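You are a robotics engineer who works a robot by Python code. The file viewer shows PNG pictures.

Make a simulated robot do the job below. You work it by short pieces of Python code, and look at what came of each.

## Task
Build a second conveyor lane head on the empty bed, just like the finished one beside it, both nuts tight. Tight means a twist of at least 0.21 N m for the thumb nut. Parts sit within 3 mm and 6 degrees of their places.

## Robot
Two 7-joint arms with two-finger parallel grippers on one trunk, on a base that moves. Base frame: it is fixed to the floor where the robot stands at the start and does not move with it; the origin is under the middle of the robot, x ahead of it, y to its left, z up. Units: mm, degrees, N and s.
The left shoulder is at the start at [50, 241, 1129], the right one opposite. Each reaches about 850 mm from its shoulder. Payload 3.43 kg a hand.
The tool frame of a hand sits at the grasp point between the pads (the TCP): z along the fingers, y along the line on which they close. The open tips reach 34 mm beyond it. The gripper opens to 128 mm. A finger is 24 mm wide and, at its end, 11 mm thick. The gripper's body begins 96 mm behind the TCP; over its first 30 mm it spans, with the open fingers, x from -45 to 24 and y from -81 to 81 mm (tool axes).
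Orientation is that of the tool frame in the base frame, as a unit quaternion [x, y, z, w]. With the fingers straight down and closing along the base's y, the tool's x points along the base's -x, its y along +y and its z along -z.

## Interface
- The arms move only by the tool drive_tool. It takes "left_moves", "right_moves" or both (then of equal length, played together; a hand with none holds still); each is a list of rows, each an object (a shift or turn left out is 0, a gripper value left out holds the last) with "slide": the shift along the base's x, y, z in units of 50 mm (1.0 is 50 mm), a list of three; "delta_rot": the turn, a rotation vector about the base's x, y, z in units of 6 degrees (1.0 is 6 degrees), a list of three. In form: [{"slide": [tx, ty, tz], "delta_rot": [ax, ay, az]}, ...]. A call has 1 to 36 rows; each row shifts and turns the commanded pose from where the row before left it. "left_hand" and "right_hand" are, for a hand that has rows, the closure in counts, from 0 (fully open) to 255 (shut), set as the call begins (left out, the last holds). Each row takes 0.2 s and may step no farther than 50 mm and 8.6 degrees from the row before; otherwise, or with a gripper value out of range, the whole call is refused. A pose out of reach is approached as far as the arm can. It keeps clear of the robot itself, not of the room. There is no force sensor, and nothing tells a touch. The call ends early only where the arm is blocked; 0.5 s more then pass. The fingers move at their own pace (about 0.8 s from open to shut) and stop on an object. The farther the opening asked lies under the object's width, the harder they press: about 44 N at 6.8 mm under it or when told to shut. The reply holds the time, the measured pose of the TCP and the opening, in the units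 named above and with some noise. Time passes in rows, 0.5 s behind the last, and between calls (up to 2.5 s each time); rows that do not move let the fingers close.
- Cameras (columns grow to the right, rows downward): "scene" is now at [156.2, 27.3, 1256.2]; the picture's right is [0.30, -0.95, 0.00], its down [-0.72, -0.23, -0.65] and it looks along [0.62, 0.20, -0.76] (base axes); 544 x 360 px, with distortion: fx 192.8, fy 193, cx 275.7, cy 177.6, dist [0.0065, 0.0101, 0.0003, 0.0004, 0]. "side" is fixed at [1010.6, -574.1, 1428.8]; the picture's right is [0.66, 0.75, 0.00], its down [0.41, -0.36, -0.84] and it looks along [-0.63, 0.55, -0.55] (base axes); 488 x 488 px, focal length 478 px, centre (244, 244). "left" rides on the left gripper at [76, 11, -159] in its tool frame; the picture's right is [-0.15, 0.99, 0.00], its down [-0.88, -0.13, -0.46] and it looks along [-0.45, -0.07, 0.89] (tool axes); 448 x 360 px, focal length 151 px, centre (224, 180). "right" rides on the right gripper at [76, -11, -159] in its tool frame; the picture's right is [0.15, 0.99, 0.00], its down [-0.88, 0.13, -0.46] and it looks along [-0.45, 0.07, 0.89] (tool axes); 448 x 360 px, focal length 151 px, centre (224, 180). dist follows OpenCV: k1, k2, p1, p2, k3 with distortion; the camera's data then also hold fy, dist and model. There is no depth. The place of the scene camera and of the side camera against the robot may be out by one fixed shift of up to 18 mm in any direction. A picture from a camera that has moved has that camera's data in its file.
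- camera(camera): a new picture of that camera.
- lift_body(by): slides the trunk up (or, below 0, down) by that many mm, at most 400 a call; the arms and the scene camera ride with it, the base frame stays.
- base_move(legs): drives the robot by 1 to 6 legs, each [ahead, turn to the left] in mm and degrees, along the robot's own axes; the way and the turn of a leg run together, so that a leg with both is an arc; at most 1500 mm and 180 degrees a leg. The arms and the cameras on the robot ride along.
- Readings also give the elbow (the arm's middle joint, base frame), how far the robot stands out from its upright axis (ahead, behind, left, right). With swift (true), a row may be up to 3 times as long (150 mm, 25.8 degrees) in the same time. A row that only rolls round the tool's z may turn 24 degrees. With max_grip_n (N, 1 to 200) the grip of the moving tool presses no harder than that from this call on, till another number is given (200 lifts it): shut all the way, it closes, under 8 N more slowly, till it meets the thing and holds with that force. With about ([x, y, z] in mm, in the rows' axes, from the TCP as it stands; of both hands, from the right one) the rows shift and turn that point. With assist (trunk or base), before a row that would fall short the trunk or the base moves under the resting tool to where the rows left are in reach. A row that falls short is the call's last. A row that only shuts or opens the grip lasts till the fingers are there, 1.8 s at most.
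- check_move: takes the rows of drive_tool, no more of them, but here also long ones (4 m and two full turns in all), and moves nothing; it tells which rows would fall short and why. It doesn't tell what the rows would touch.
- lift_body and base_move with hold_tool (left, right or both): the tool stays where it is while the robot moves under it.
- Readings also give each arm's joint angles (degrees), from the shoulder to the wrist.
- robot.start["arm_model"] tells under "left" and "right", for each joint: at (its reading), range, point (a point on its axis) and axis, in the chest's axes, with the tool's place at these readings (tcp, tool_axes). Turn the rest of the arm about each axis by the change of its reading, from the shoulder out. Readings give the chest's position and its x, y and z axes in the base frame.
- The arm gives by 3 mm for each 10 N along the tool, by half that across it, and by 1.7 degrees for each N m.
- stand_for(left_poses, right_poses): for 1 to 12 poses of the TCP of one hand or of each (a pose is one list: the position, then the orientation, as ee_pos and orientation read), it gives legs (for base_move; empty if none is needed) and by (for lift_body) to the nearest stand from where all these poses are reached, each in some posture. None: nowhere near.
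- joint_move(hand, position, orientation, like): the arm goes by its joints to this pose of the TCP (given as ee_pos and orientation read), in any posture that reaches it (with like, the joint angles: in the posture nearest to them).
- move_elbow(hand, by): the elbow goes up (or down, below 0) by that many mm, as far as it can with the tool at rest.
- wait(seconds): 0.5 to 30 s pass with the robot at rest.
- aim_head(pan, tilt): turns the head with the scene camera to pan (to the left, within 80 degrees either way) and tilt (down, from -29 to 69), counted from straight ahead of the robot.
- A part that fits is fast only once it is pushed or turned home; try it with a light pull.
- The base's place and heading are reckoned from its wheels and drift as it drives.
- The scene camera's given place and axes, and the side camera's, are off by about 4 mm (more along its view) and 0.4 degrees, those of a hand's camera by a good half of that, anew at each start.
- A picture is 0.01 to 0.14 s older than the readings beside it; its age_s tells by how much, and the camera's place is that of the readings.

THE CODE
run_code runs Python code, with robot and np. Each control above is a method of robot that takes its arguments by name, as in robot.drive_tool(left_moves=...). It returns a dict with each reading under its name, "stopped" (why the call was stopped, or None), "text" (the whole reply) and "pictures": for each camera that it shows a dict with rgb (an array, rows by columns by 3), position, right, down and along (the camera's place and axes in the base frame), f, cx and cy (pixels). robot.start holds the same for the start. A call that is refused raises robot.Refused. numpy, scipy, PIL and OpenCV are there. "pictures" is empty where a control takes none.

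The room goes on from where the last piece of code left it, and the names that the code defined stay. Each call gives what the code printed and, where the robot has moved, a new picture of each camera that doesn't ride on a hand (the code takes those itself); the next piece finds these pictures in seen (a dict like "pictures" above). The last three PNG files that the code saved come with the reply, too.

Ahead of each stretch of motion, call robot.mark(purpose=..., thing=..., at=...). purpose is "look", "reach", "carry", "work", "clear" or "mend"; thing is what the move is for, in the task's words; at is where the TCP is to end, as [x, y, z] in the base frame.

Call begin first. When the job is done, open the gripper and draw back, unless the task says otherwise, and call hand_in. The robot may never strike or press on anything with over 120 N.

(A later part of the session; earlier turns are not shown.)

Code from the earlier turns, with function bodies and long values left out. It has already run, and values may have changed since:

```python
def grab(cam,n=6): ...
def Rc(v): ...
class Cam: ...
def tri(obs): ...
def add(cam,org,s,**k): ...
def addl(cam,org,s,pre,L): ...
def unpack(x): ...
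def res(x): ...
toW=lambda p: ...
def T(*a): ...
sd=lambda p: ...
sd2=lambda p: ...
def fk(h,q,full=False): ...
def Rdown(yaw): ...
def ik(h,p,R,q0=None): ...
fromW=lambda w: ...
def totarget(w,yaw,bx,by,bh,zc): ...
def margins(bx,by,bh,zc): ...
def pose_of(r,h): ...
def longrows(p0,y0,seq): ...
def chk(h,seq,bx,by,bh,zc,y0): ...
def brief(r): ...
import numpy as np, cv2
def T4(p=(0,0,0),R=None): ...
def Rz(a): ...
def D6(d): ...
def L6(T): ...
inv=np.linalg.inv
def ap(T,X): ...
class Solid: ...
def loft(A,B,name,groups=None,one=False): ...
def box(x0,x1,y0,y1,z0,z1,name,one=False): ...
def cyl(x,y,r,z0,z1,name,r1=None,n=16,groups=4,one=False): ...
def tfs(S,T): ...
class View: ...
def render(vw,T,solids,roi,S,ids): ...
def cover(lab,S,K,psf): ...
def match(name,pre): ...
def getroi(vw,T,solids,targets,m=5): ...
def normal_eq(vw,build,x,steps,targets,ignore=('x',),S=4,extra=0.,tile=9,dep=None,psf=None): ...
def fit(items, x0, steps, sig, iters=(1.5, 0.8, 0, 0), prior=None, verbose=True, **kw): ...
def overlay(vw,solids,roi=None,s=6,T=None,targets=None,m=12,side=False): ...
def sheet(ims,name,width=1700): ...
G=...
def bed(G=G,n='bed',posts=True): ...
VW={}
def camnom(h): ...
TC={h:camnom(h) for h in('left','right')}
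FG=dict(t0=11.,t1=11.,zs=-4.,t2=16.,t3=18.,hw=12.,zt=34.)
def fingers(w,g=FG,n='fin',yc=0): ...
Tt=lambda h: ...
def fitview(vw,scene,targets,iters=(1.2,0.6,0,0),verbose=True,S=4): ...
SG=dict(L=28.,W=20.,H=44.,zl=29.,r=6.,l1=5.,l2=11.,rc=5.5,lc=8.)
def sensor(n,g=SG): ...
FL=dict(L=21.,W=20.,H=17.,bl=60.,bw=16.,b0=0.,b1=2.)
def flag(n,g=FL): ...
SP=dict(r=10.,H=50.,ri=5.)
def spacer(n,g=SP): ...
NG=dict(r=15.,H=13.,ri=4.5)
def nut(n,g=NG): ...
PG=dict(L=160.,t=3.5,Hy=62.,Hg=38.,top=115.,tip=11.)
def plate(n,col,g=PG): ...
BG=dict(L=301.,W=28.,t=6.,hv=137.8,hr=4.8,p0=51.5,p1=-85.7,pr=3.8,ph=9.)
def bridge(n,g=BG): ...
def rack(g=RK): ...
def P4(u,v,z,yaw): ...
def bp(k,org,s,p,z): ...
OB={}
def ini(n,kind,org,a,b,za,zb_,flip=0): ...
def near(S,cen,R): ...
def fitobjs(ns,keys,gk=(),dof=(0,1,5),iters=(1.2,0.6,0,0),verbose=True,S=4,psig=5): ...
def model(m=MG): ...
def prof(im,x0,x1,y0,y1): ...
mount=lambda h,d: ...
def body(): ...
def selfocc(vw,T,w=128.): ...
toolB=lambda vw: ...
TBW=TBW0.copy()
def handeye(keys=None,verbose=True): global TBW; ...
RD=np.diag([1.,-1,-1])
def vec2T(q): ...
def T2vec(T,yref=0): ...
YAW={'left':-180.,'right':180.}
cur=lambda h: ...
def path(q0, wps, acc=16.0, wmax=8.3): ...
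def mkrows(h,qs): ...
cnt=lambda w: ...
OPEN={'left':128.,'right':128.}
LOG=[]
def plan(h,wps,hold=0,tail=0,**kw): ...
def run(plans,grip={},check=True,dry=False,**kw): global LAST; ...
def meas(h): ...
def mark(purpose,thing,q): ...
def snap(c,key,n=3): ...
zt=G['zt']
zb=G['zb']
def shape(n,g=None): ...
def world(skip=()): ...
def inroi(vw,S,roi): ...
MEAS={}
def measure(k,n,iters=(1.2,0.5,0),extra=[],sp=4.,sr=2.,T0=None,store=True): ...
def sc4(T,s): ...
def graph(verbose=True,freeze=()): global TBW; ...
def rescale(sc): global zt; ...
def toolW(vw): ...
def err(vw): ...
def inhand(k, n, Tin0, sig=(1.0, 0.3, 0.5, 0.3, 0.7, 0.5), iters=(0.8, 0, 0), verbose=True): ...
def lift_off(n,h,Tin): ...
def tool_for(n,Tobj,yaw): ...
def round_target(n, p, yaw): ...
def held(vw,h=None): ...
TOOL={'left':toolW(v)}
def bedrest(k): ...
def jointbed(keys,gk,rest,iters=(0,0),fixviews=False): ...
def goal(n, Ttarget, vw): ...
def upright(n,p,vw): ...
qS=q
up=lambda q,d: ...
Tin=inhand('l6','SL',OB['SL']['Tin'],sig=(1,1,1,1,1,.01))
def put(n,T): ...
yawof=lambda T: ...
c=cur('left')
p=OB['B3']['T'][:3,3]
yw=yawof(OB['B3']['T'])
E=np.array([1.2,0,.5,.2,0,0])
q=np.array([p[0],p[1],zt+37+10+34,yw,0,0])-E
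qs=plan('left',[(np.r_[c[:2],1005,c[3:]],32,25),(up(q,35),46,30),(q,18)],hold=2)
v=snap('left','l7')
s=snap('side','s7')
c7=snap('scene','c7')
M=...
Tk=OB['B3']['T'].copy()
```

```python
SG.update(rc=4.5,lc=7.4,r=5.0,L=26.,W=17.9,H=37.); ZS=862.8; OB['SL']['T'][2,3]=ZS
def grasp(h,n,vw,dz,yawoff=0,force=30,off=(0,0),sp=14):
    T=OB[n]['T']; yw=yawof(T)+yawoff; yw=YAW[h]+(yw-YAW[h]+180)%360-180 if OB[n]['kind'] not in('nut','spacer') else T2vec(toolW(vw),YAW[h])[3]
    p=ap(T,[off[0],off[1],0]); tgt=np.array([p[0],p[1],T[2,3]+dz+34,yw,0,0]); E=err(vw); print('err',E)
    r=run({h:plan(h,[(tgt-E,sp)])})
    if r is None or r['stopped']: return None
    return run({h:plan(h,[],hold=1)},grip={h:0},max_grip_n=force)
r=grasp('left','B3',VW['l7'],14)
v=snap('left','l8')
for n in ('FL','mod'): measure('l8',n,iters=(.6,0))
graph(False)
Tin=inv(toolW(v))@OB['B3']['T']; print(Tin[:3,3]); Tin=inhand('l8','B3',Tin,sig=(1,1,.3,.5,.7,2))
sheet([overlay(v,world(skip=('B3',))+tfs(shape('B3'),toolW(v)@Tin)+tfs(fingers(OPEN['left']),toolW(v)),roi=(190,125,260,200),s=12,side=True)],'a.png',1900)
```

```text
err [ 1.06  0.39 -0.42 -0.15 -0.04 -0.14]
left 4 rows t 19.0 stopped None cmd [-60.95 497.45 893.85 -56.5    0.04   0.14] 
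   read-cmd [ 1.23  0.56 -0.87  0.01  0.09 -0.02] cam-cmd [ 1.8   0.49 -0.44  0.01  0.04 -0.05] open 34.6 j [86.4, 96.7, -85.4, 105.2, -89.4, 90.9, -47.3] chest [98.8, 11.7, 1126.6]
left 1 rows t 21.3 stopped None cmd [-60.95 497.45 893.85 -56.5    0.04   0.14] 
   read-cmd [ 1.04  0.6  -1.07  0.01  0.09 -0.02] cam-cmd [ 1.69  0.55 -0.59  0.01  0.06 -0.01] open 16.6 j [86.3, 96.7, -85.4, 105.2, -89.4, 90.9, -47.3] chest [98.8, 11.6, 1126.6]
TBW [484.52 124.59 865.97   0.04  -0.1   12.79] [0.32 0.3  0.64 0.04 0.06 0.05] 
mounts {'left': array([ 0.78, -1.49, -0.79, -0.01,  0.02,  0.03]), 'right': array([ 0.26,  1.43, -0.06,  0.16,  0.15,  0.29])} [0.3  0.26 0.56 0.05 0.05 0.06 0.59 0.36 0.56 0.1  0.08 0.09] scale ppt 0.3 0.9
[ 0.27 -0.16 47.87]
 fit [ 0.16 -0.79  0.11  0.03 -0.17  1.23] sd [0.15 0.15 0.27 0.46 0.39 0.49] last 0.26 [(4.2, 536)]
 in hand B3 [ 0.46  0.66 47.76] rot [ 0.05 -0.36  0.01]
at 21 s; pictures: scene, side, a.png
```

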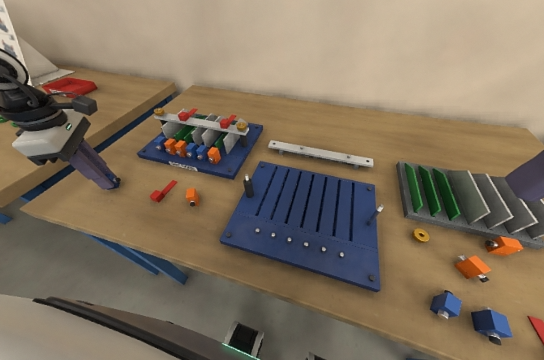

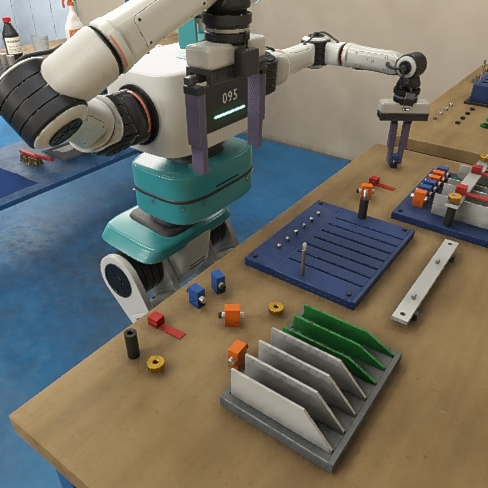

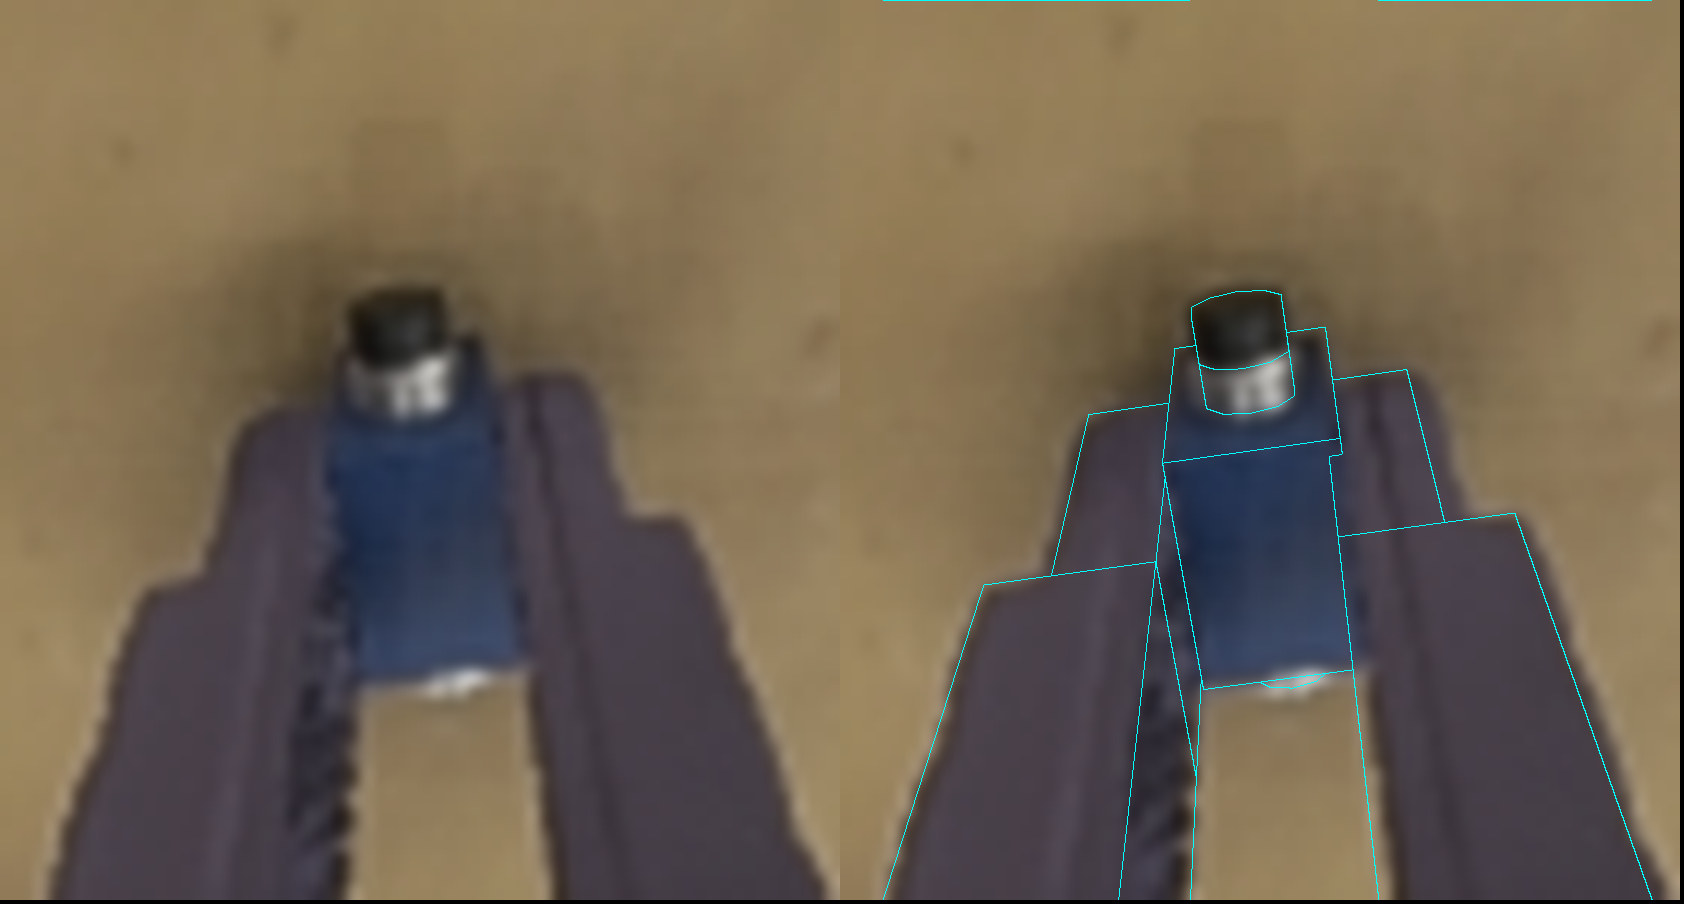

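```python
YO={'left':.6,'right':0.}
def hand(h,Tt,n='fin'):
    holding=any(o.get('held')==h for o in OB.values())
    return tfs(fingers(OPEN[h]+(1.3 if holding else 0),n=n,yc=YO[h])+body(),Tt)
def inhand(k,n,Tin0,sig=(1.,.3,.5,.3,.7,.5),iters=(.8,0,0),verbose=True,prior=None):
    vw=VW[k]; h=vw.name; Tt=toolW(vw); loc=shape(n); X=np.concatenate([s.V for s in loc]); A=T4((X.min(0)+X.max(0))/2); size=np.linalg.norm(X.max(0)-X.min(0))
    roi=getroi(vw,vw.T,tfs(loc,Tt@Tin0),(n+'_',),10); base=inroi(vw,world(skip=(n,))+tfs(body(),Tt),roi)
    a=min(np.degrees(.8/size),2); kind=OB[n]['kind']
    wd={'sensor':SG['W'],'flag':FL['W'],'spacer':2*SP['r'],'nut':2*NG['r'],'plate':PG['t'],'bridge':BG['W']}[kind]+.05
    def build(x):
        Ti=Tin0@A@D6(x)@inv(A); yc=ap(Ti,[0,0,A[2,3]] )[1]
        return vw.T,tfs(loc,Tt@Ti)+base+tfs(fingers(wd,yc=yc),Tt)
    x,cov=fit([(vw,build,(n+'_',))],np.zeros(6),[.35]*3+[a]*3,sig,iters=iters,verbose=verbose,S=5 if size<100 else 4)
    Tin=Tin0@A@D6(x)@inv(A)
    if verbose: print(' in hand',n,Tin[:3,3],'rot',L6(T4(R=RD)@Tin)[3:])
    return Tin
Tin=inhand('l8','B3',Tin,sig=(1,1,.3,.3,.5,.5)); lift_off('B3','left',Tin)
pegT=lambda i,z=None:P4(G['pu'],(2.5-i)*G['pitch'],ZS if z is None else z,0)
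q=T2vec(pegT(0)@inv(Tin),YAW['left']); q[4:]=0; E=np.array([1.,.5,0,.1,0,-.1]); c=cur('left')
mark('carry','blue sensor',q)
r=run({'left':plan('left',[(np.r_[c[:2],955,c[3:]],30,35),(up(q-E,45),46,30),(up(q-E,14.5),14)])})
def look(h,k,refs,n=None,sig=(.6,.4,.3,.3,.5,.5),show=True,roi=None,s=7):
    v=snap(h,k); TOOL[h]=toolW(v)
    for m in refs:
        M=measure(k,m,iters=(.6,0),extra=held(v,h))
        if M is not None: print('  ',m,M['x'],round(float(M['e']),1),M['m'])
    graph(False); TOOL[h]=toolW(v); print('  vision-arm',T2vec(toolW(v),YAW[h])-meas(h),'err',err(v))
    if n:
        OB[n]['Tin']=inhand(k,n,OB[n]['Tin'],sig=sig,iters=(.4,0,0)); print('  part at',L6(toolW(v)@OB[n]['Tin']))
    if show: sheet([overlay(v,world()+held(v,h)+hand(h,toolW(v)),roi=roi or (160,100,290,215),s=s,side=True)],'a.png',1900)
    return v
v=look('left','l9',['bed','SL'],'B3'); print(pegT(0)[:3,3])
```

```text
fit [ 0.06 -0.06  0.1   0.14 -0.04  0.07] sd [0.14 0.13 0.26 0.28 0.33 0.35] last 0.07 [(3.9, 544)]
 in hand B3 [ 0.53  0.67 47.66] rot [ 0.19 -0.41  0.08]
left 14 rows t 24.6 stopped None cmd [-82.99  85.61 924.96  -0.18   0.     0.1 ] 
   read-cmd [ 1.58  0.82 -0.73  0.03 -0.12  0.24] cam-cmd [ 3.36  1.25  0.35 -0.06 -0.13  0.15] open 16.6 j [97.3, 37.9, -89.1, 129.2, -81.9, 90.5, 91.8] chest [100.7, 11.7, 1126.0]
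   bed [ 1.4  -0.89  0.3   0.12  0.03  0.08] 3.4 12053
   SL [ 1.11 -0.97  1.54 -1.64 -0.04  2.19] 3.1 677
TBW [485.24 124.63 865.73   0.06  -0.1   12.82] [0.24 0.22 0.63 0.03 0.05 0.05] 
mounts {'left': array([ 0.61, -1.95, -0.77, -0.02,  0.01,  0.01]), 'right': array([ 0.05,  1.29, -0.08,  0.11,  0.13,  0.27])} [0.24 0.22 0.56 0.05 0.05 0.05 0.59 0.35 0.56 0.1  0.08 0.09] scale ppt 1.2 0.8
  vision-arm [-0.5   0.35 -0.46 -0.07 -0.02  0.  ] err [ 2.85  1.6  -0.11 -0.12 -0.14  0.15]
 fit [-0.09  0.07  0.   -0.02  0.02 -0.1 ] sd [0.14 0.09 0.25 0.29 0.25 0.23] last 0.05 [(3.3, 544)]
 in hand B3 [ 0.43  0.6  47.66] rot [ 0.17 -0.39 -0.02]
  part at [-80.58  86.66 877.41   0.01  -0.13  -0.35]
[-81.8   85.28 862.8 ]
at 25 s; pictures: scene, side, a.png
```

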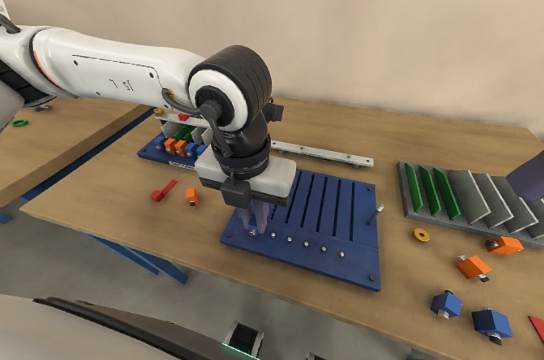

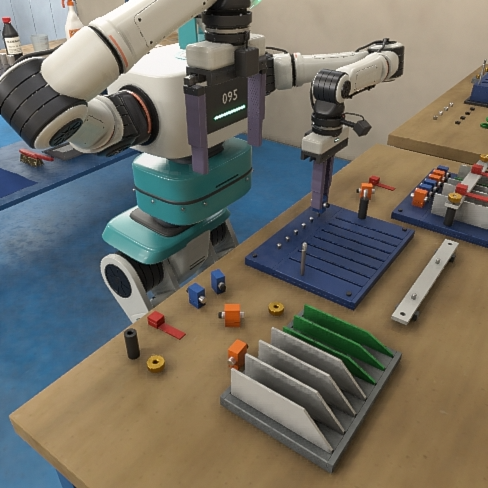

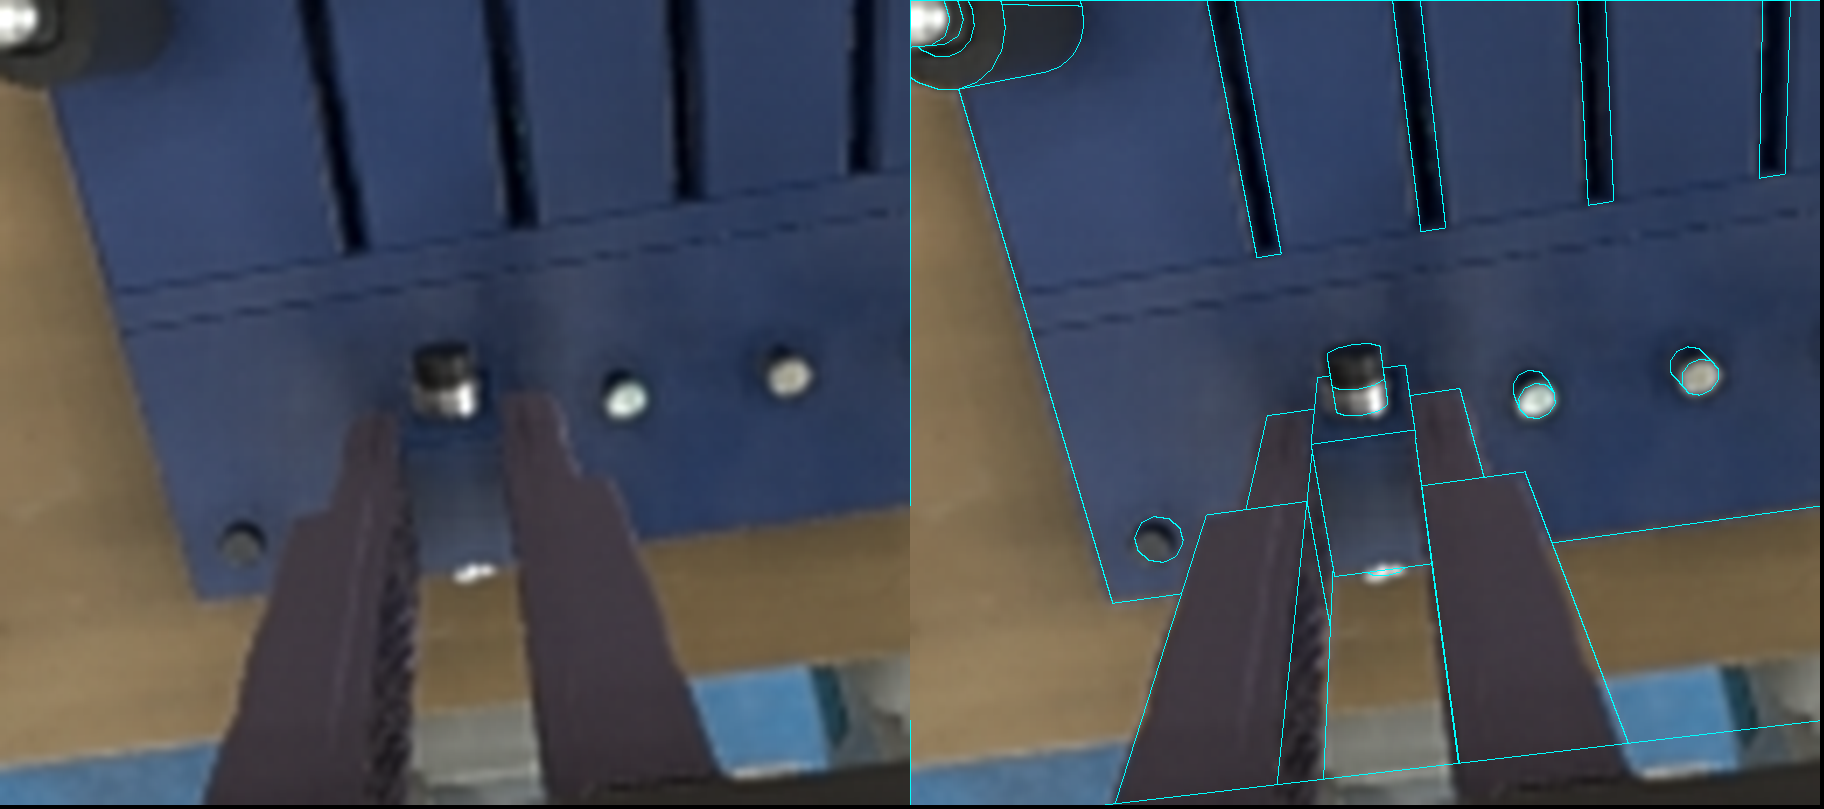

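```python
def fingerfit(k,verbose=True):
    vw=VW[k]; h=vw.name; Tt=toolW(vw); base=world()+held(vw,h)+tfs(body(),Tt); roi=getroi(vw,vw.T,tfs(fingers(OPEN[h]),Tt),('fin',),10); base=inroi(vw,base,roi)
    def build(x):
        g=dict(FG); g['t0']=g['t1']=FG['t0']+x[3]; g['t2']+=x[3]; g['t3']+=x[3]
        return vw.T,base+tfs(fingers(OPEN[h]+x[2],g,yc=x[1]),Tt@T4([x[0],0,0]))
    return fit([(vw,build,('fin',))],[0,0,1,0],[.3]*4,[1,1,1,1],iters=(.5,0,0),verbose=verbose)[0]
fingerfit('l9'); YO['left']=.2
Tin=OB['B3']['Tin'].copy(); Tin[1,3]=.35; OB['B3']['Tin']=Tin
q=goal('B3',pegT(0),v); print(q,cur('left'))
r=run({'left':plan('left',[(up(q,12.5),3,1),(up(q,-1.5),3.5)])})
v=look('left','l10',['bed'],'B3',sig=(1,.4,1.5,.3,1.5,.5))
```

```text
fit [-0.47 -0.16  1.17 -0.02] sd [0.22 0.04 0.09 0.09] last 0.18 [(2.6, 1400)]
[-84.77  84.16 910.58   0.14  -0.03   0.23] [-83.65  85.79 925.19  -0.22  -0.01   0.1 ]
left 6 rows t 26.1 stopped None cmd [-84.77  84.16 909.08   0.14  -0.03   0.23] 
   read-cmd [ 2.37  0.65  2.38  0.14  0.1  -0.14] cam-cmd [ 3.22 -0.24  2.79  0.08 -0.07 -0.19] open 16.6 j [95.8, 37.5, -90.3, 129.4, -84.3, 89.6, 92.7] chest [100.7, 11.7, 1126.0]
   bed [-0.65 -1.66 -0.22  0.15  0.04 -0.02] 3.4 12413
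TBW [485.34 124.17 865.48   0.06  -0.09  12.78] [0.21 0.2  0.62 0.03 0.05 0.05] 
mounts {'left': array([ 0.92, -2.23, -0.71, -0.02,  0.01,  0.06]), 'right': array([ 0.13,  1.15, -0.13,  0.14,  0.09,  0.3 ])} [0.22 0.2  0.56 0.04 0.04 0.05 0.59 0.35 0.56 0.1  0.07 0.08] scale ppt 1.6 0.8
  vision-arm [ 0.31  0.82 -0.18  0.03 -0.04 -0.05] err [ 3.53  0.59  2.61  0.11 -0.11 -0.23]
 fit [ 0.32  0.13  0.4   0.04 -0.01 -0.01] sd [0.2  0.1  0.44 0.28 0.26 0.3 ] last 0.06 [(3.8, 545)]
 in hand B3 [ 0.76  0.2  47.26] rot [ 0.21 -0.4  -0.03]
  part at [-80.53  84.86 864.65   0.07  -0.41   0.26]
at 26 s; pictures: scene, side, a.png
```

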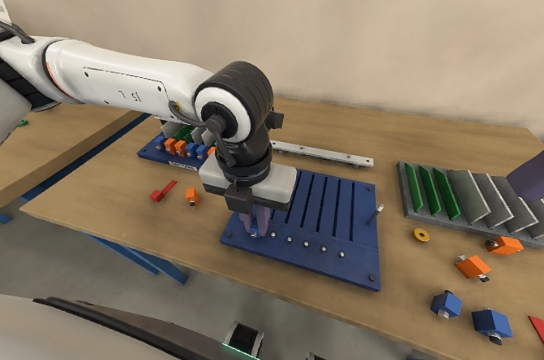

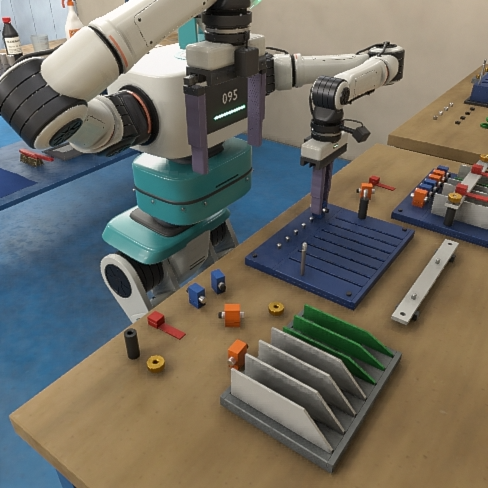

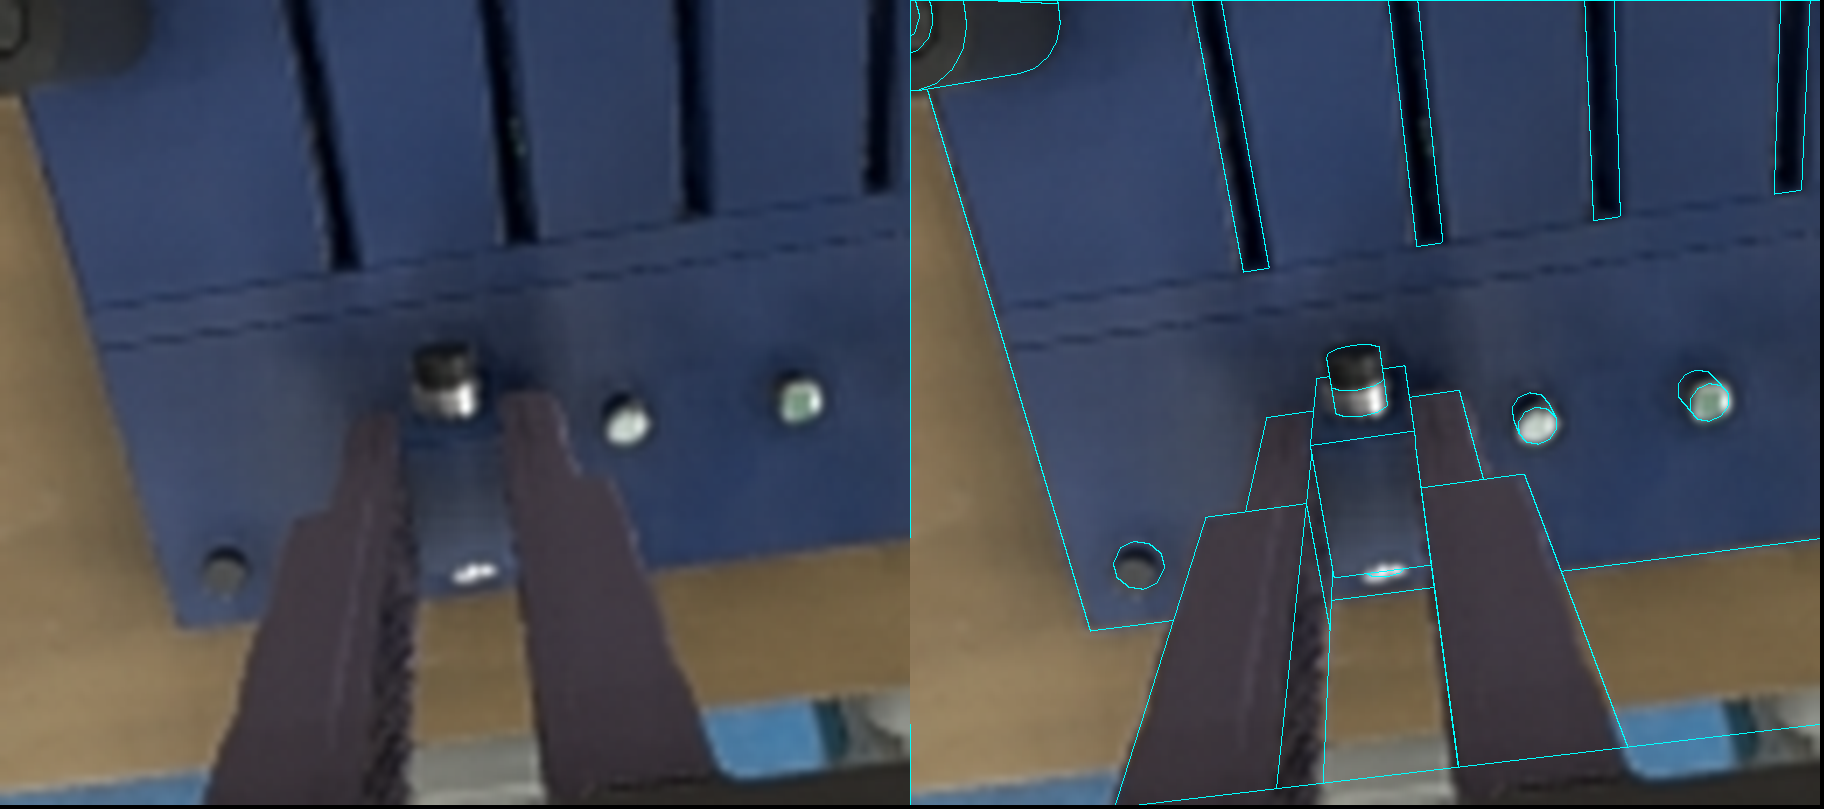

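```python
mark('work','blue sensor',cur('left'))
z0=meas('left'); c=cur('left')
r=run({'left':plan('left',[(c+[0,.3,-3,0,0,0],2)])})
print(meas('left')-z0)
v=snap('left','l11'); TOOL['left']=toolW(v); M=measure('l11','bed',iters=(.6,0),extra=held(v,'left'),store=False); print(M['x'])
for k in('l10','l11'):
    M=measure(k,'bed',iters=(.3,0),extra=held(v,'left'),store=False); print(k,T2vec(M['A']@inv(M['Z'])@inv(TC['left'])))
```

```text
left 2 rows t 26.8 stopped None cmd [-84.83  84.89 906.3    0.18  -0.03   0.22] 
   read-cmd [ 2.37  0.36  5.38  0.14 -0.02 -0.13] cam-cmd [ 3.17 -0.48  5.83  0.11 -0.12 -0.23] open 16.6 j [95.7, 37.6, -90.3, 129.3, -84.4, 89.5, 92.6] chest [100.2, 11.4, 1126.2]
[-0.05  0.05  0.04  0.03 -0.05 -0.04]
[-0.44 -1.01 -0.06  0.1   0.05  0.02]
l10 [-81.21  85.47 911.92   0.25  -0.2   -0.09]
l11 [-81.26  85.39 912.01   0.27  -0.22  -0.1 ]
at 27 s; pictures: scene, side
```

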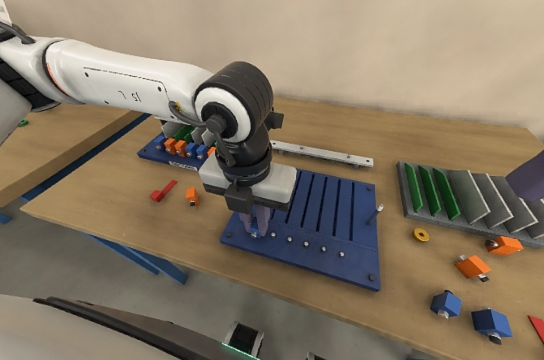

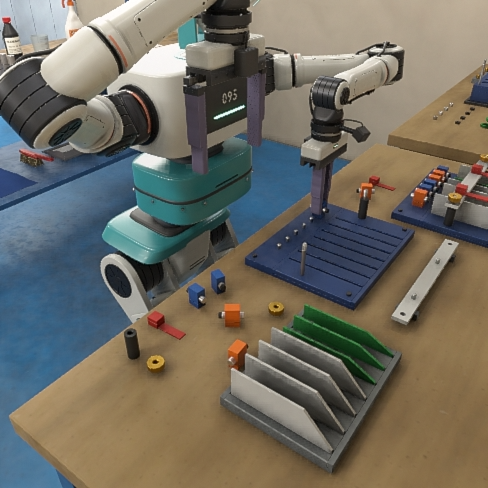

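```python
for m in [m for m in MEAS if m[0] in('l6','l10')]: del MEAS[m]
graph(False); ZS=863.8
put('B3',pegT(0,863.0))
def release_then(h,w,wps,over=None,hold=1,acc=16.):
    c=cur(h); m=meas(h); c2=c.copy(); c2[2]=m[2] if over is None else c[2]+over
    qs=[c2]*(1+hold)+path(c2,wps,acc=acc); return run({h:qs},grip={h:w})
c=cur('left'); p=OB['O3']['T'][:3,3]; yw=yawof(OB['O3']['T'])+180
E=np.array([2.,.6,0,0,0,0]); q=np.array([p[0],p[1],zt+37+10+34,yw,0,0])-E
mark('reach','orange sensor',up(q,-33))
r=release_then('left',32,[(np.r_[c[:2],968,c[3:]],25,22),(up(q,28),45,25),(q,16)])
v=look('left','l12',['O3','mod','FL','bed'])
s=snap('side','s12'); c12=snap('scene','c12')
for n in ('bed','mod','FL','BR'): measure('c12',n,iters=(.6,0))
graph(False); fitobjs(['B3'],['s12','c12'],dof=(0,1,2,5),iters=(.5,0,0))
sheet([overlay(x,world(),targets=('B3_',),s=12,side=True,m=8) for x in (s,c12)],'b.png',1900)
```

```text
TBW [485.   124.5  865.64   0.05  -0.08  12.78] [0.27 0.24 0.64 0.04 0.05 0.05] 
mounts {'left': array([ 0.58, -2.03, -0.7 , -0.04,  0.  ,  0.04]), 'right': array([ 0.17,  1.29, -0.15,  0.15,  0.12,  0.3 ])} [0.25 0.22 0.56 0.05 0.05 0.05 0.59 0.36 0.56 0.1  0.08 0.09] scale ppt 1.4 0.8
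left 11 rows t 29.4 stopped None cmd [-45.02 264.26 926.42  30.26   0.     0.  ] 
   read-cmd [ 1.48  1.32 -0.57 -0.08  0.15  0.34] cam-cmd [ 1.63 -0.18 -0.97 -0.06  0.21  0.26] open 32.1 j [94.5, 71.2, -87.7, 126.5, -84.9, 94.7, 86.4] chest [99.8, 11.9, 1130.5]
   O3 [ 0.87  0.16 -0.5  -0.26 -0.1   0.4 ] 3.8 446
   mod [-0.63 -0.46 -0.16  0.39  0.13  0.16] 3.9 6543
   FL [-0.37 -1.49  0.64  2.1   0.02 -0.1 ] 2.6 766
   bed [-1.29 -0.33  0.91  0.17  0.25  0.  ] 3.6 7141
TBW [484.97 124.19 865.67   0.03  -0.09  12.77] [0.25 0.23 0.63 0.03 0.05 0.05] 
mounts {'left': array([ 0.97, -2.01, -0.68, -0.03, -0.  ,  0.04]), 'right': array([ 0.23,  1.28, -0.15,  0.15,  0.1 ,  0.3 ])} [0.22 0.19 0.56 0.04 0.04 0.05 0.59 0.36 0.56 0.1  0.08 0.09] scale ppt 1.2 0.8
  vision-arm [ 0.37  0.22 -0.16 -0.02  0.04 -0.04] err [ 2.01  0.04 -1.13 -0.08  0.25  0.22]
TBW [484.97 124.2  865.7    0.03  -0.09  12.76] [0.25 0.23 0.62 0.03 0.05 0.05] 
mounts {'left': array([ 0.97, -2.01, -0.68, -0.03, -0.  ,  0.05]), 'right': array([ 0.23,  1.29, -0.15,  0.15,  0.1 ,  0.3 ])} [0.22 0.19 0.56 0.04 0.04 0.05 0.59 0.36 0.56 0.1  0.08 0.09] scale ppt 1.1 0.8
B3 [-81.29  85.17 863.19   0.     0.    -0.82] moved [ 0.51 -0.1   0.19 -0.82] sd [0.09 0.15 0.14 0.43]
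at 29 s; pictures: scene, side, a.png, b.png
```

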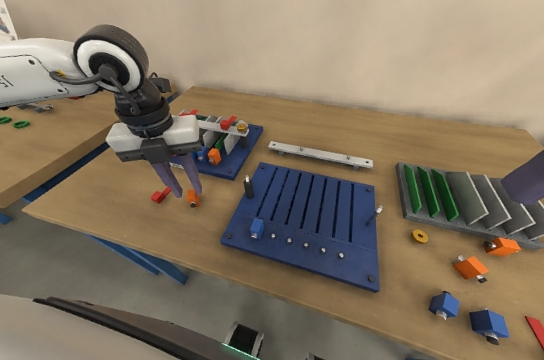

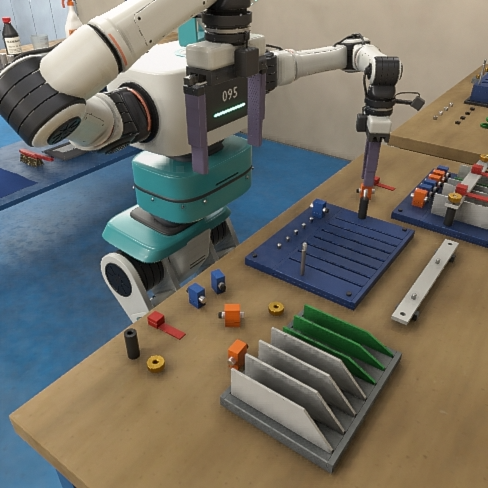

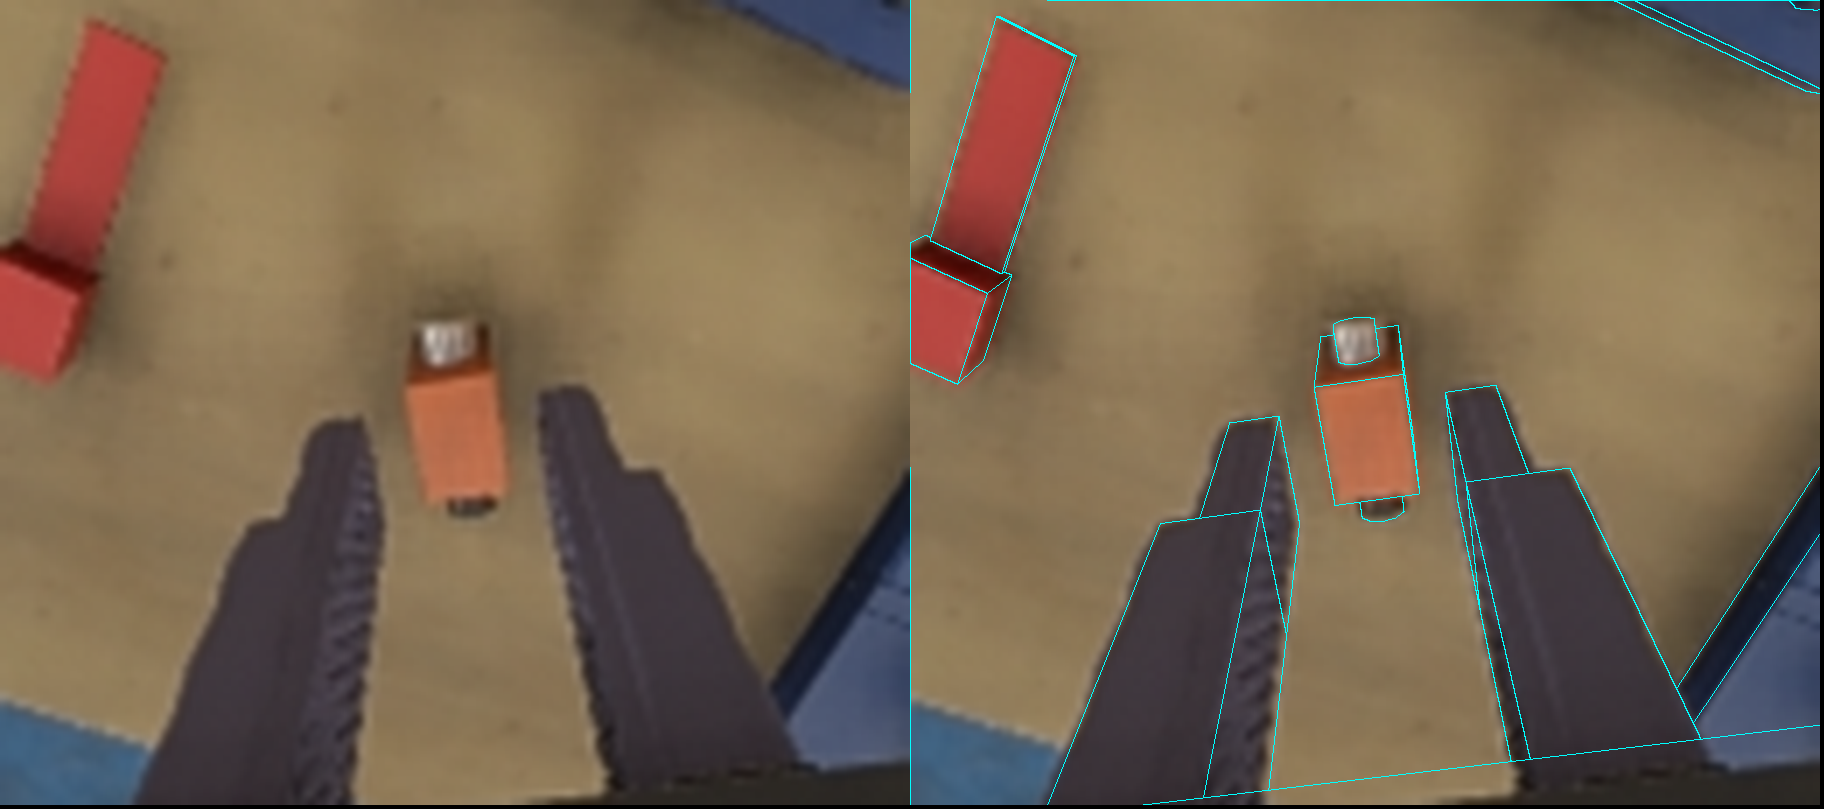

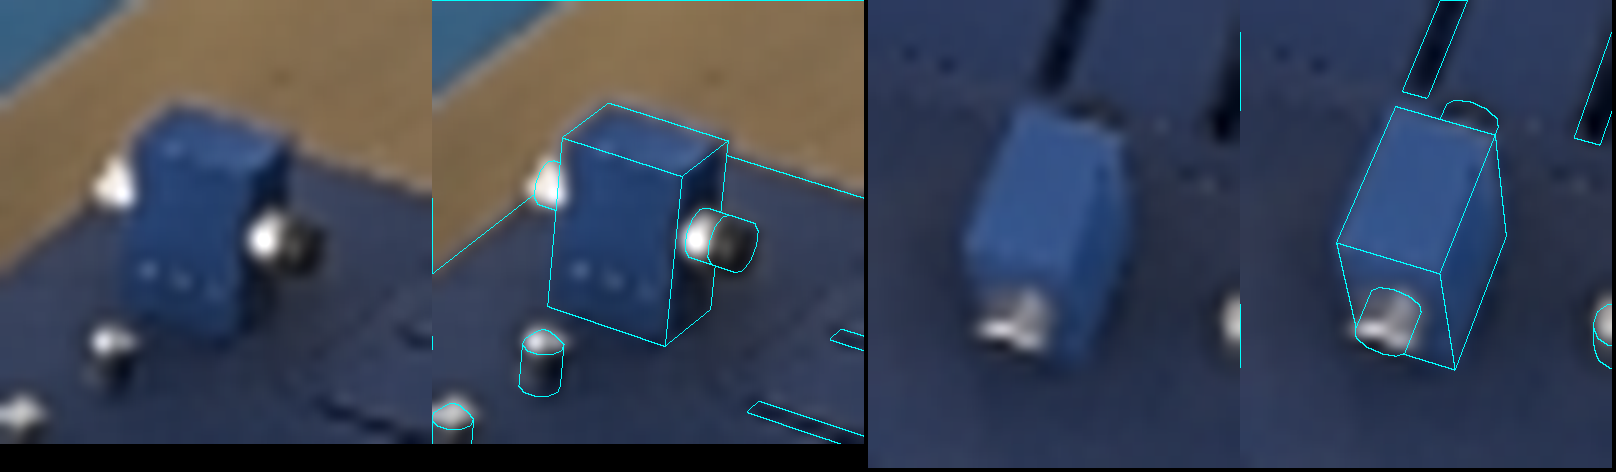

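```python
YO['left']=0.
pegT=lambda i,z=None:P4(-81.45,(2.5-i)*G['pitch'],ZS if z is None else z,0)
def take(h,n,k,vw,dz,refs=(),yawoff=0,force=30,off=(0,0),sig=(1,.7,.3,.3,.6,1.),sp=14):
    r=grasp(h,n,vw,dz,yawoff,force,off,sp)
    v=snap(h,k); D=toolW(vw)@inv(inv(TBW)@toolB(vw)); v.T=D@v.T
    Tin=inv(toolW(v))@OB[n]['T']; print('expected',Tin[:3,3])
    if OB[n]['kind'] not in('nut','spacer'):
        a=yawof(T4(R=RD)@Tin); a0=round(a/90)*90; Tin=Tin@T4(R=Rz(a0-a))
    Tin[1,3]=YO[h] if OB[n]['kind']!='plate' else Tin[1,3]
    Tin=inhand(k,n,Tin,sig=sig); lift_off(n,h,Tin); TOOL[h]=toolW(v)
    return v
v=take('left','O3','l13',VW['l12'],14,yawoff=180)
assert 15<OPEN['left']<19
Tin=OB['O3']['Tin']; q=T2vec(pegT(1)@inv(Tin),-180); q[4:]=0; E=np.array([2.2,.6,-.3,0,0,0]); c=cur('left'); print(q)
mark('carry','orange sensor',q)
wps=[(np.r_[c[:2],965,c[3]-8,0,0],30,35),(up(q-E,58),46,30),(up(q-E,14.5),14)]
qs=plan('left',wps); print(len(qs)); run({'left':qs},dry=True)
```

```text
err [ 2.01  0.07 -1.1  -0.08  0.25  0.22]
left 4 rows t 30.6 stopped None cmd [-44.9  264.95 894.46  30.52  -0.25  -0.22] 
   read-cmd [-0.09  0.48 -0.87  0.26  0.    0.28] cam-cmd [-0.11  1.83 -0.77  0.23  0.02  0.22] open 32.1 j [90.4, 72.2, -89.8, 127.3, -89.4, 90.2, 86.4] chest [99.8, 11.9, 1130.5]
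left 1 rows t 32.4 stopped None cmd [-44.9  264.95 894.46  30.52  -0.25  -0.22] 
   read-cmd [-0.09  0.48 -0.87  0.26  0.    0.28] cam-cmd [-0.1   1.78 -0.79  0.23  0.03  0.21] open 16.9 j [90.4, 72.2, -89.8, 127.3, -89.4, 90.2, 86.4] chest [99.8, 11.9, 1130.5]
expected [ 0.5   2.44 48.19]
 fit [-0.22 -0.33 -0.12 -0.11 -0.1   1.11] sd [0.21 0.1  0.28 0.28 0.5  0.43] last 0.07 [(4.6, 528)]
 in hand O3 [ 0.69 -0.4  48.31] rot [  -0.07    0.44 -178.89]
[ -80.72   51.31  912.11 -181.11    0.      0.  ]
30
30 rows: every row is in reach
at 32 s; pictures: scene, side
```

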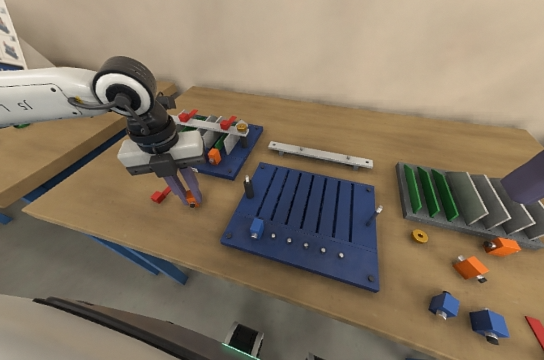

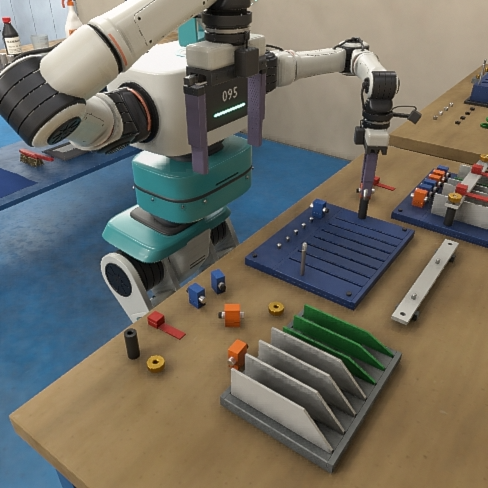

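```python
Tin=OB['O3']['Tin']=OB['O3']['Tin']@T4(R=Rz(-.8)); q=T2vec(pegT(1)@inv(Tin),-180); q[4:]=0; E=np.array([1.5,.6,-.5,0,0,0])
wps=[(np.r_[c[:2],965,c[3]-8,0,0],30,35),(up(q-E,58),46,18),(up(q-E,14.5),16)]
r=run({'left':plan('left',wps)})
v=look('left','l14',['bed','SL','B3'],'O3'); print(pegT(1)[:3,3])
```

```text
left 30 rows t 38.8 stopped None cmd [ -82.22   50.72  927.11 -180.31    0.      0.  ] 
   read-cmd [-0.54  1.09 -1.39 -0.28 -0.06 -0.25] cam-cmd [-2.13  0.18 -1.58 -0.13  0.01 -0.14] open 16.9 j [89.9, 29.8, -82.0, 125.9, -85.7, 96.5, -83.4] chest [100.1, 11.4, 1128.1]
   bed [-0.69 -0.4  -0.43  0.16  0.29  0.12] 2.6 4207
   SL [-2.27 -0.26 -2.49  0.1   0.5   2.97] 1.5 155
   B3 [-0.68 -0.32 -0.43 -0.58 -1.47 -0.26] 3.2 370
TBW [484.86 124.01 865.43   0.04  -0.06  12.77] [0.22 0.2  0.61 0.03 0.04 0.05] 
mounts {'left': array([ 0.97, -1.9 , -0.62, -0.06, -0.  ,  0.06]), 'right': array([ 0.27,  1.19, -0.19,  0.18,  0.09,  0.31])} [0.2  0.18 0.56 0.04 0.04 0.05 0.59 0.35 0.56 0.1  0.07 0.08] scale ppt 1.6 0.7
  vision-arm [ 0.52  0.21 -0.07 -0.06 -0.02 -0.09] err [-1.61  0.39 -1.65 -0.19 -0.01 -0.23]
 fit [-0.02  0.09  0.01  0.11  0.63 -0.07] sd [0.18 0.13 0.29 0.28 0.43 0.4 ] last 0.03 [(4.5, 535)]
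 in hand O3 [ 0.91 -0.28 48.28] rot [   0.92    0.27 -179.76]
  part at [-84.41  51.   877.4   -0.19   0.33  -0.26]
[-81.45  51.17 863.8 ]
at 39 s; pictures: scene, side, a.png
```

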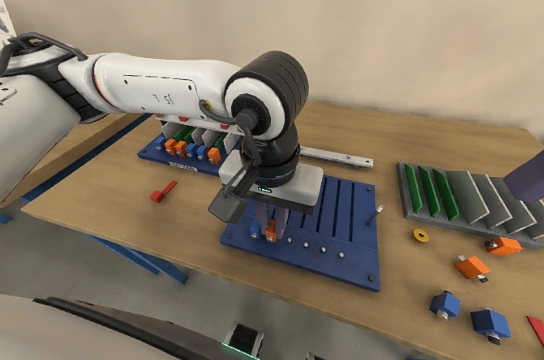

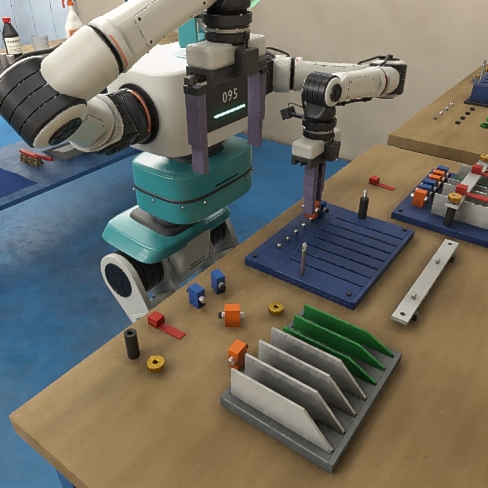

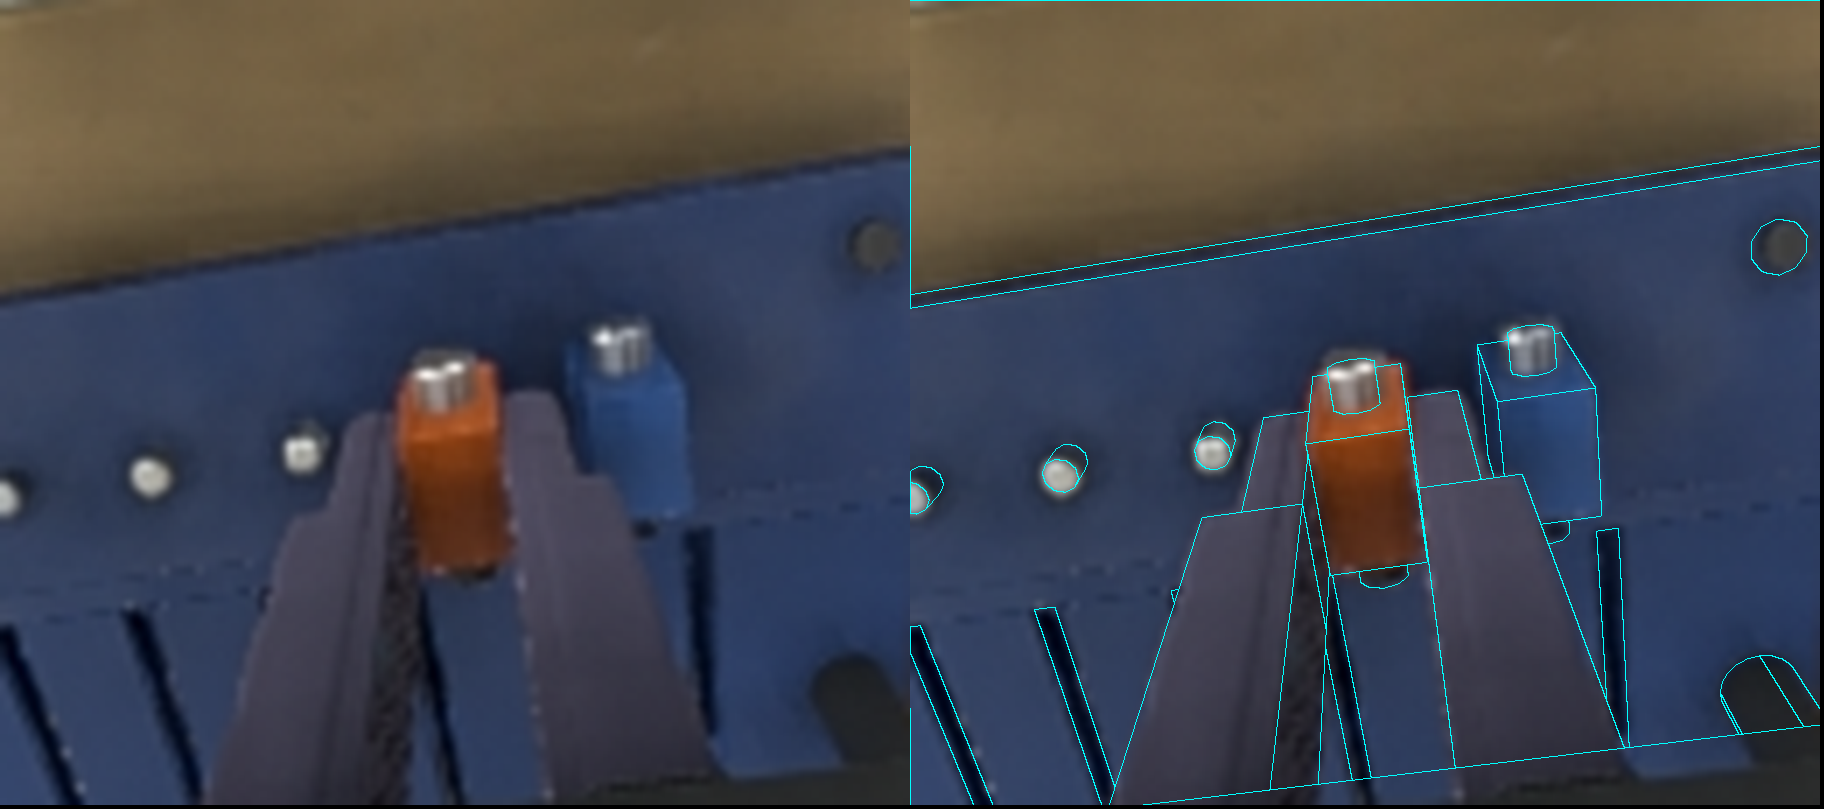

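```python
for h,q_,m,c,o in LOG: print(Rz(-q_[3])@(c-m)[:3],(c-m)[3:],round(q_[3]))
Tin=OB['O3']['Tin']; Tin[:3,:3]=RD@Rz(180); Tin[0,3]=0.75
q=goal('O3',pegT(1),v); q[4:]=cur('left')[4:]; print(q,cur('left'))
r=run({'left':plan('left',[(up(q,13),3,1),(up(q,-2),3.5)])})
def seat(h,k,n,refs=('bed',),sig=(1,.4,1.5,.3,1.5,.5),roi=None,s=7):
    v=snap(h,k); TOOL[h]=toolW(v); sc=[x for x in world()]+held(v,h)
    T0=v.T.copy(); A=T4(toolW(v)[:3,3]+[0,0,-45]); Th=held(v,h); base=world()
    def build(x):
        T=A@D6(x)@inv(A)@T0; return T,base+tfs(Th,T@inv(T0))+selfocc(v,T)
    x,_=fit([(v,build,tuple(r+'_' for r in refs))],np.zeros(6),[.4,.4,.6,.2,.2,.15],[1,1,1,.12,.12,.2],iters=(.6,0,0),verbose=False,S=3); v.T=build(x)[0]; TOOL[h]=toolW(v)
    print('  vision-arm',x,'err',err(v))
    Tin=inhand(k,n,OB[n]['Tin'],sig=sig,iters=(.5,0,0)); print('  part at',L6(toolW(v)@Tin),'unslipped',L6(toolW(v)@OB[n]['Tin']))
    sheet([overlay(v,world()+tfs(shape(n),toolW(v)@Tin)+hand(h,toolW(v)),roi=roi or (160,100,290,215),s=s,side=True)],'a.png',1900)
    v.Tin=Tin; return v
v=seat('left','l15','O3')
```

```text
[ 1.38 -0.39  0.2 ] [-0.11 -0.02 -0.09] -90
[1.53 0.7  0.76] [ 0.09 -0.16  0.1 ] -90
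[0.52 1.06 0.91] [-0.08 -0.01  0.01] -90
[ 0.74 -0.49  0.61] [-0.03 -0.   -0.06] -90
[ 0.56 -0.11 -0.15] [ 0.06 -0.21  0.12] -90
[0.39 1.69 0.84] [ 0.1  -0.16 -0.05] -90
[-0.6  -0.13  0.57] [-0.05 -0.05 -0.03] -58
[0.36 0.44 0.43] [ 0.   -0.05 -0.03] -57
[0.4  0.51 0.48] [-0.   -0.03  0.01] -57
[1.77 0.44 1.07] [-0.08 -0.01 -0.09] 0
[ 0.84 -0.89  0.41] [-0.06 -0.16 -0.05] 0
[ 0.79 -0.84  0.45] [-0.03 -0.1  -0.1 ] 0
[-0.62 -1.38 -0.4 ] [ 0.02  0.06 -0.09] 30
[0.67 1.18 0.1 ] [-0.03  0.01 -0.05] 31
[0.65 1.13 0.08] [-0.03  0.03 -0.06] 31
[ 1.58  0.92 -0.19] [0.16 0.07 0.11] -180
[ -79.09   51.05  913.73 -179.81   -0.01   -0.03] [ -82.1    50.9   927.33 -180.31   -0.01   -0.03]
left 6 rows t 40.4 stopped None cmd [ -79.09   51.05  911.73 -179.81   -0.01   -0.03] 
   read-cmd [-1.04  0.77  0.31 -0.1  -0.04 -0.13] cam-cmd [-0.4   0.98  0.81 -0.08  0.04 -0.07] open 16.9 j [88.3, 30.0, -83.5, 125.6, -88.0, 95.5, -83.6] chest [99.9, 11.4, 1128.1]
  vision-arm [-1.47 -0.47 -0.32 -0.05 -0.12 -0.11] err [-1.96  0.54  0.49 -0.19 -0.   -0.19]
 fit [ 0.14  0.   -0.71  0.1   2.1   0.13] sd [0.34 0.12 0.99 0.27 0.65 0.39] last 0.02 [(4.2, 539)]
 in hand O3 [ 1.28 -0.24 48.92] rot [   3.3    -0.16 -179.84]
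  part at [-82.15  51.34 863.3    0.09   1.89   0.13] unslipped [-81.62  51.3  863.94  -0.02  -0.21  -0.  ]
at 40 s; pictures: scene, side, a.png
```

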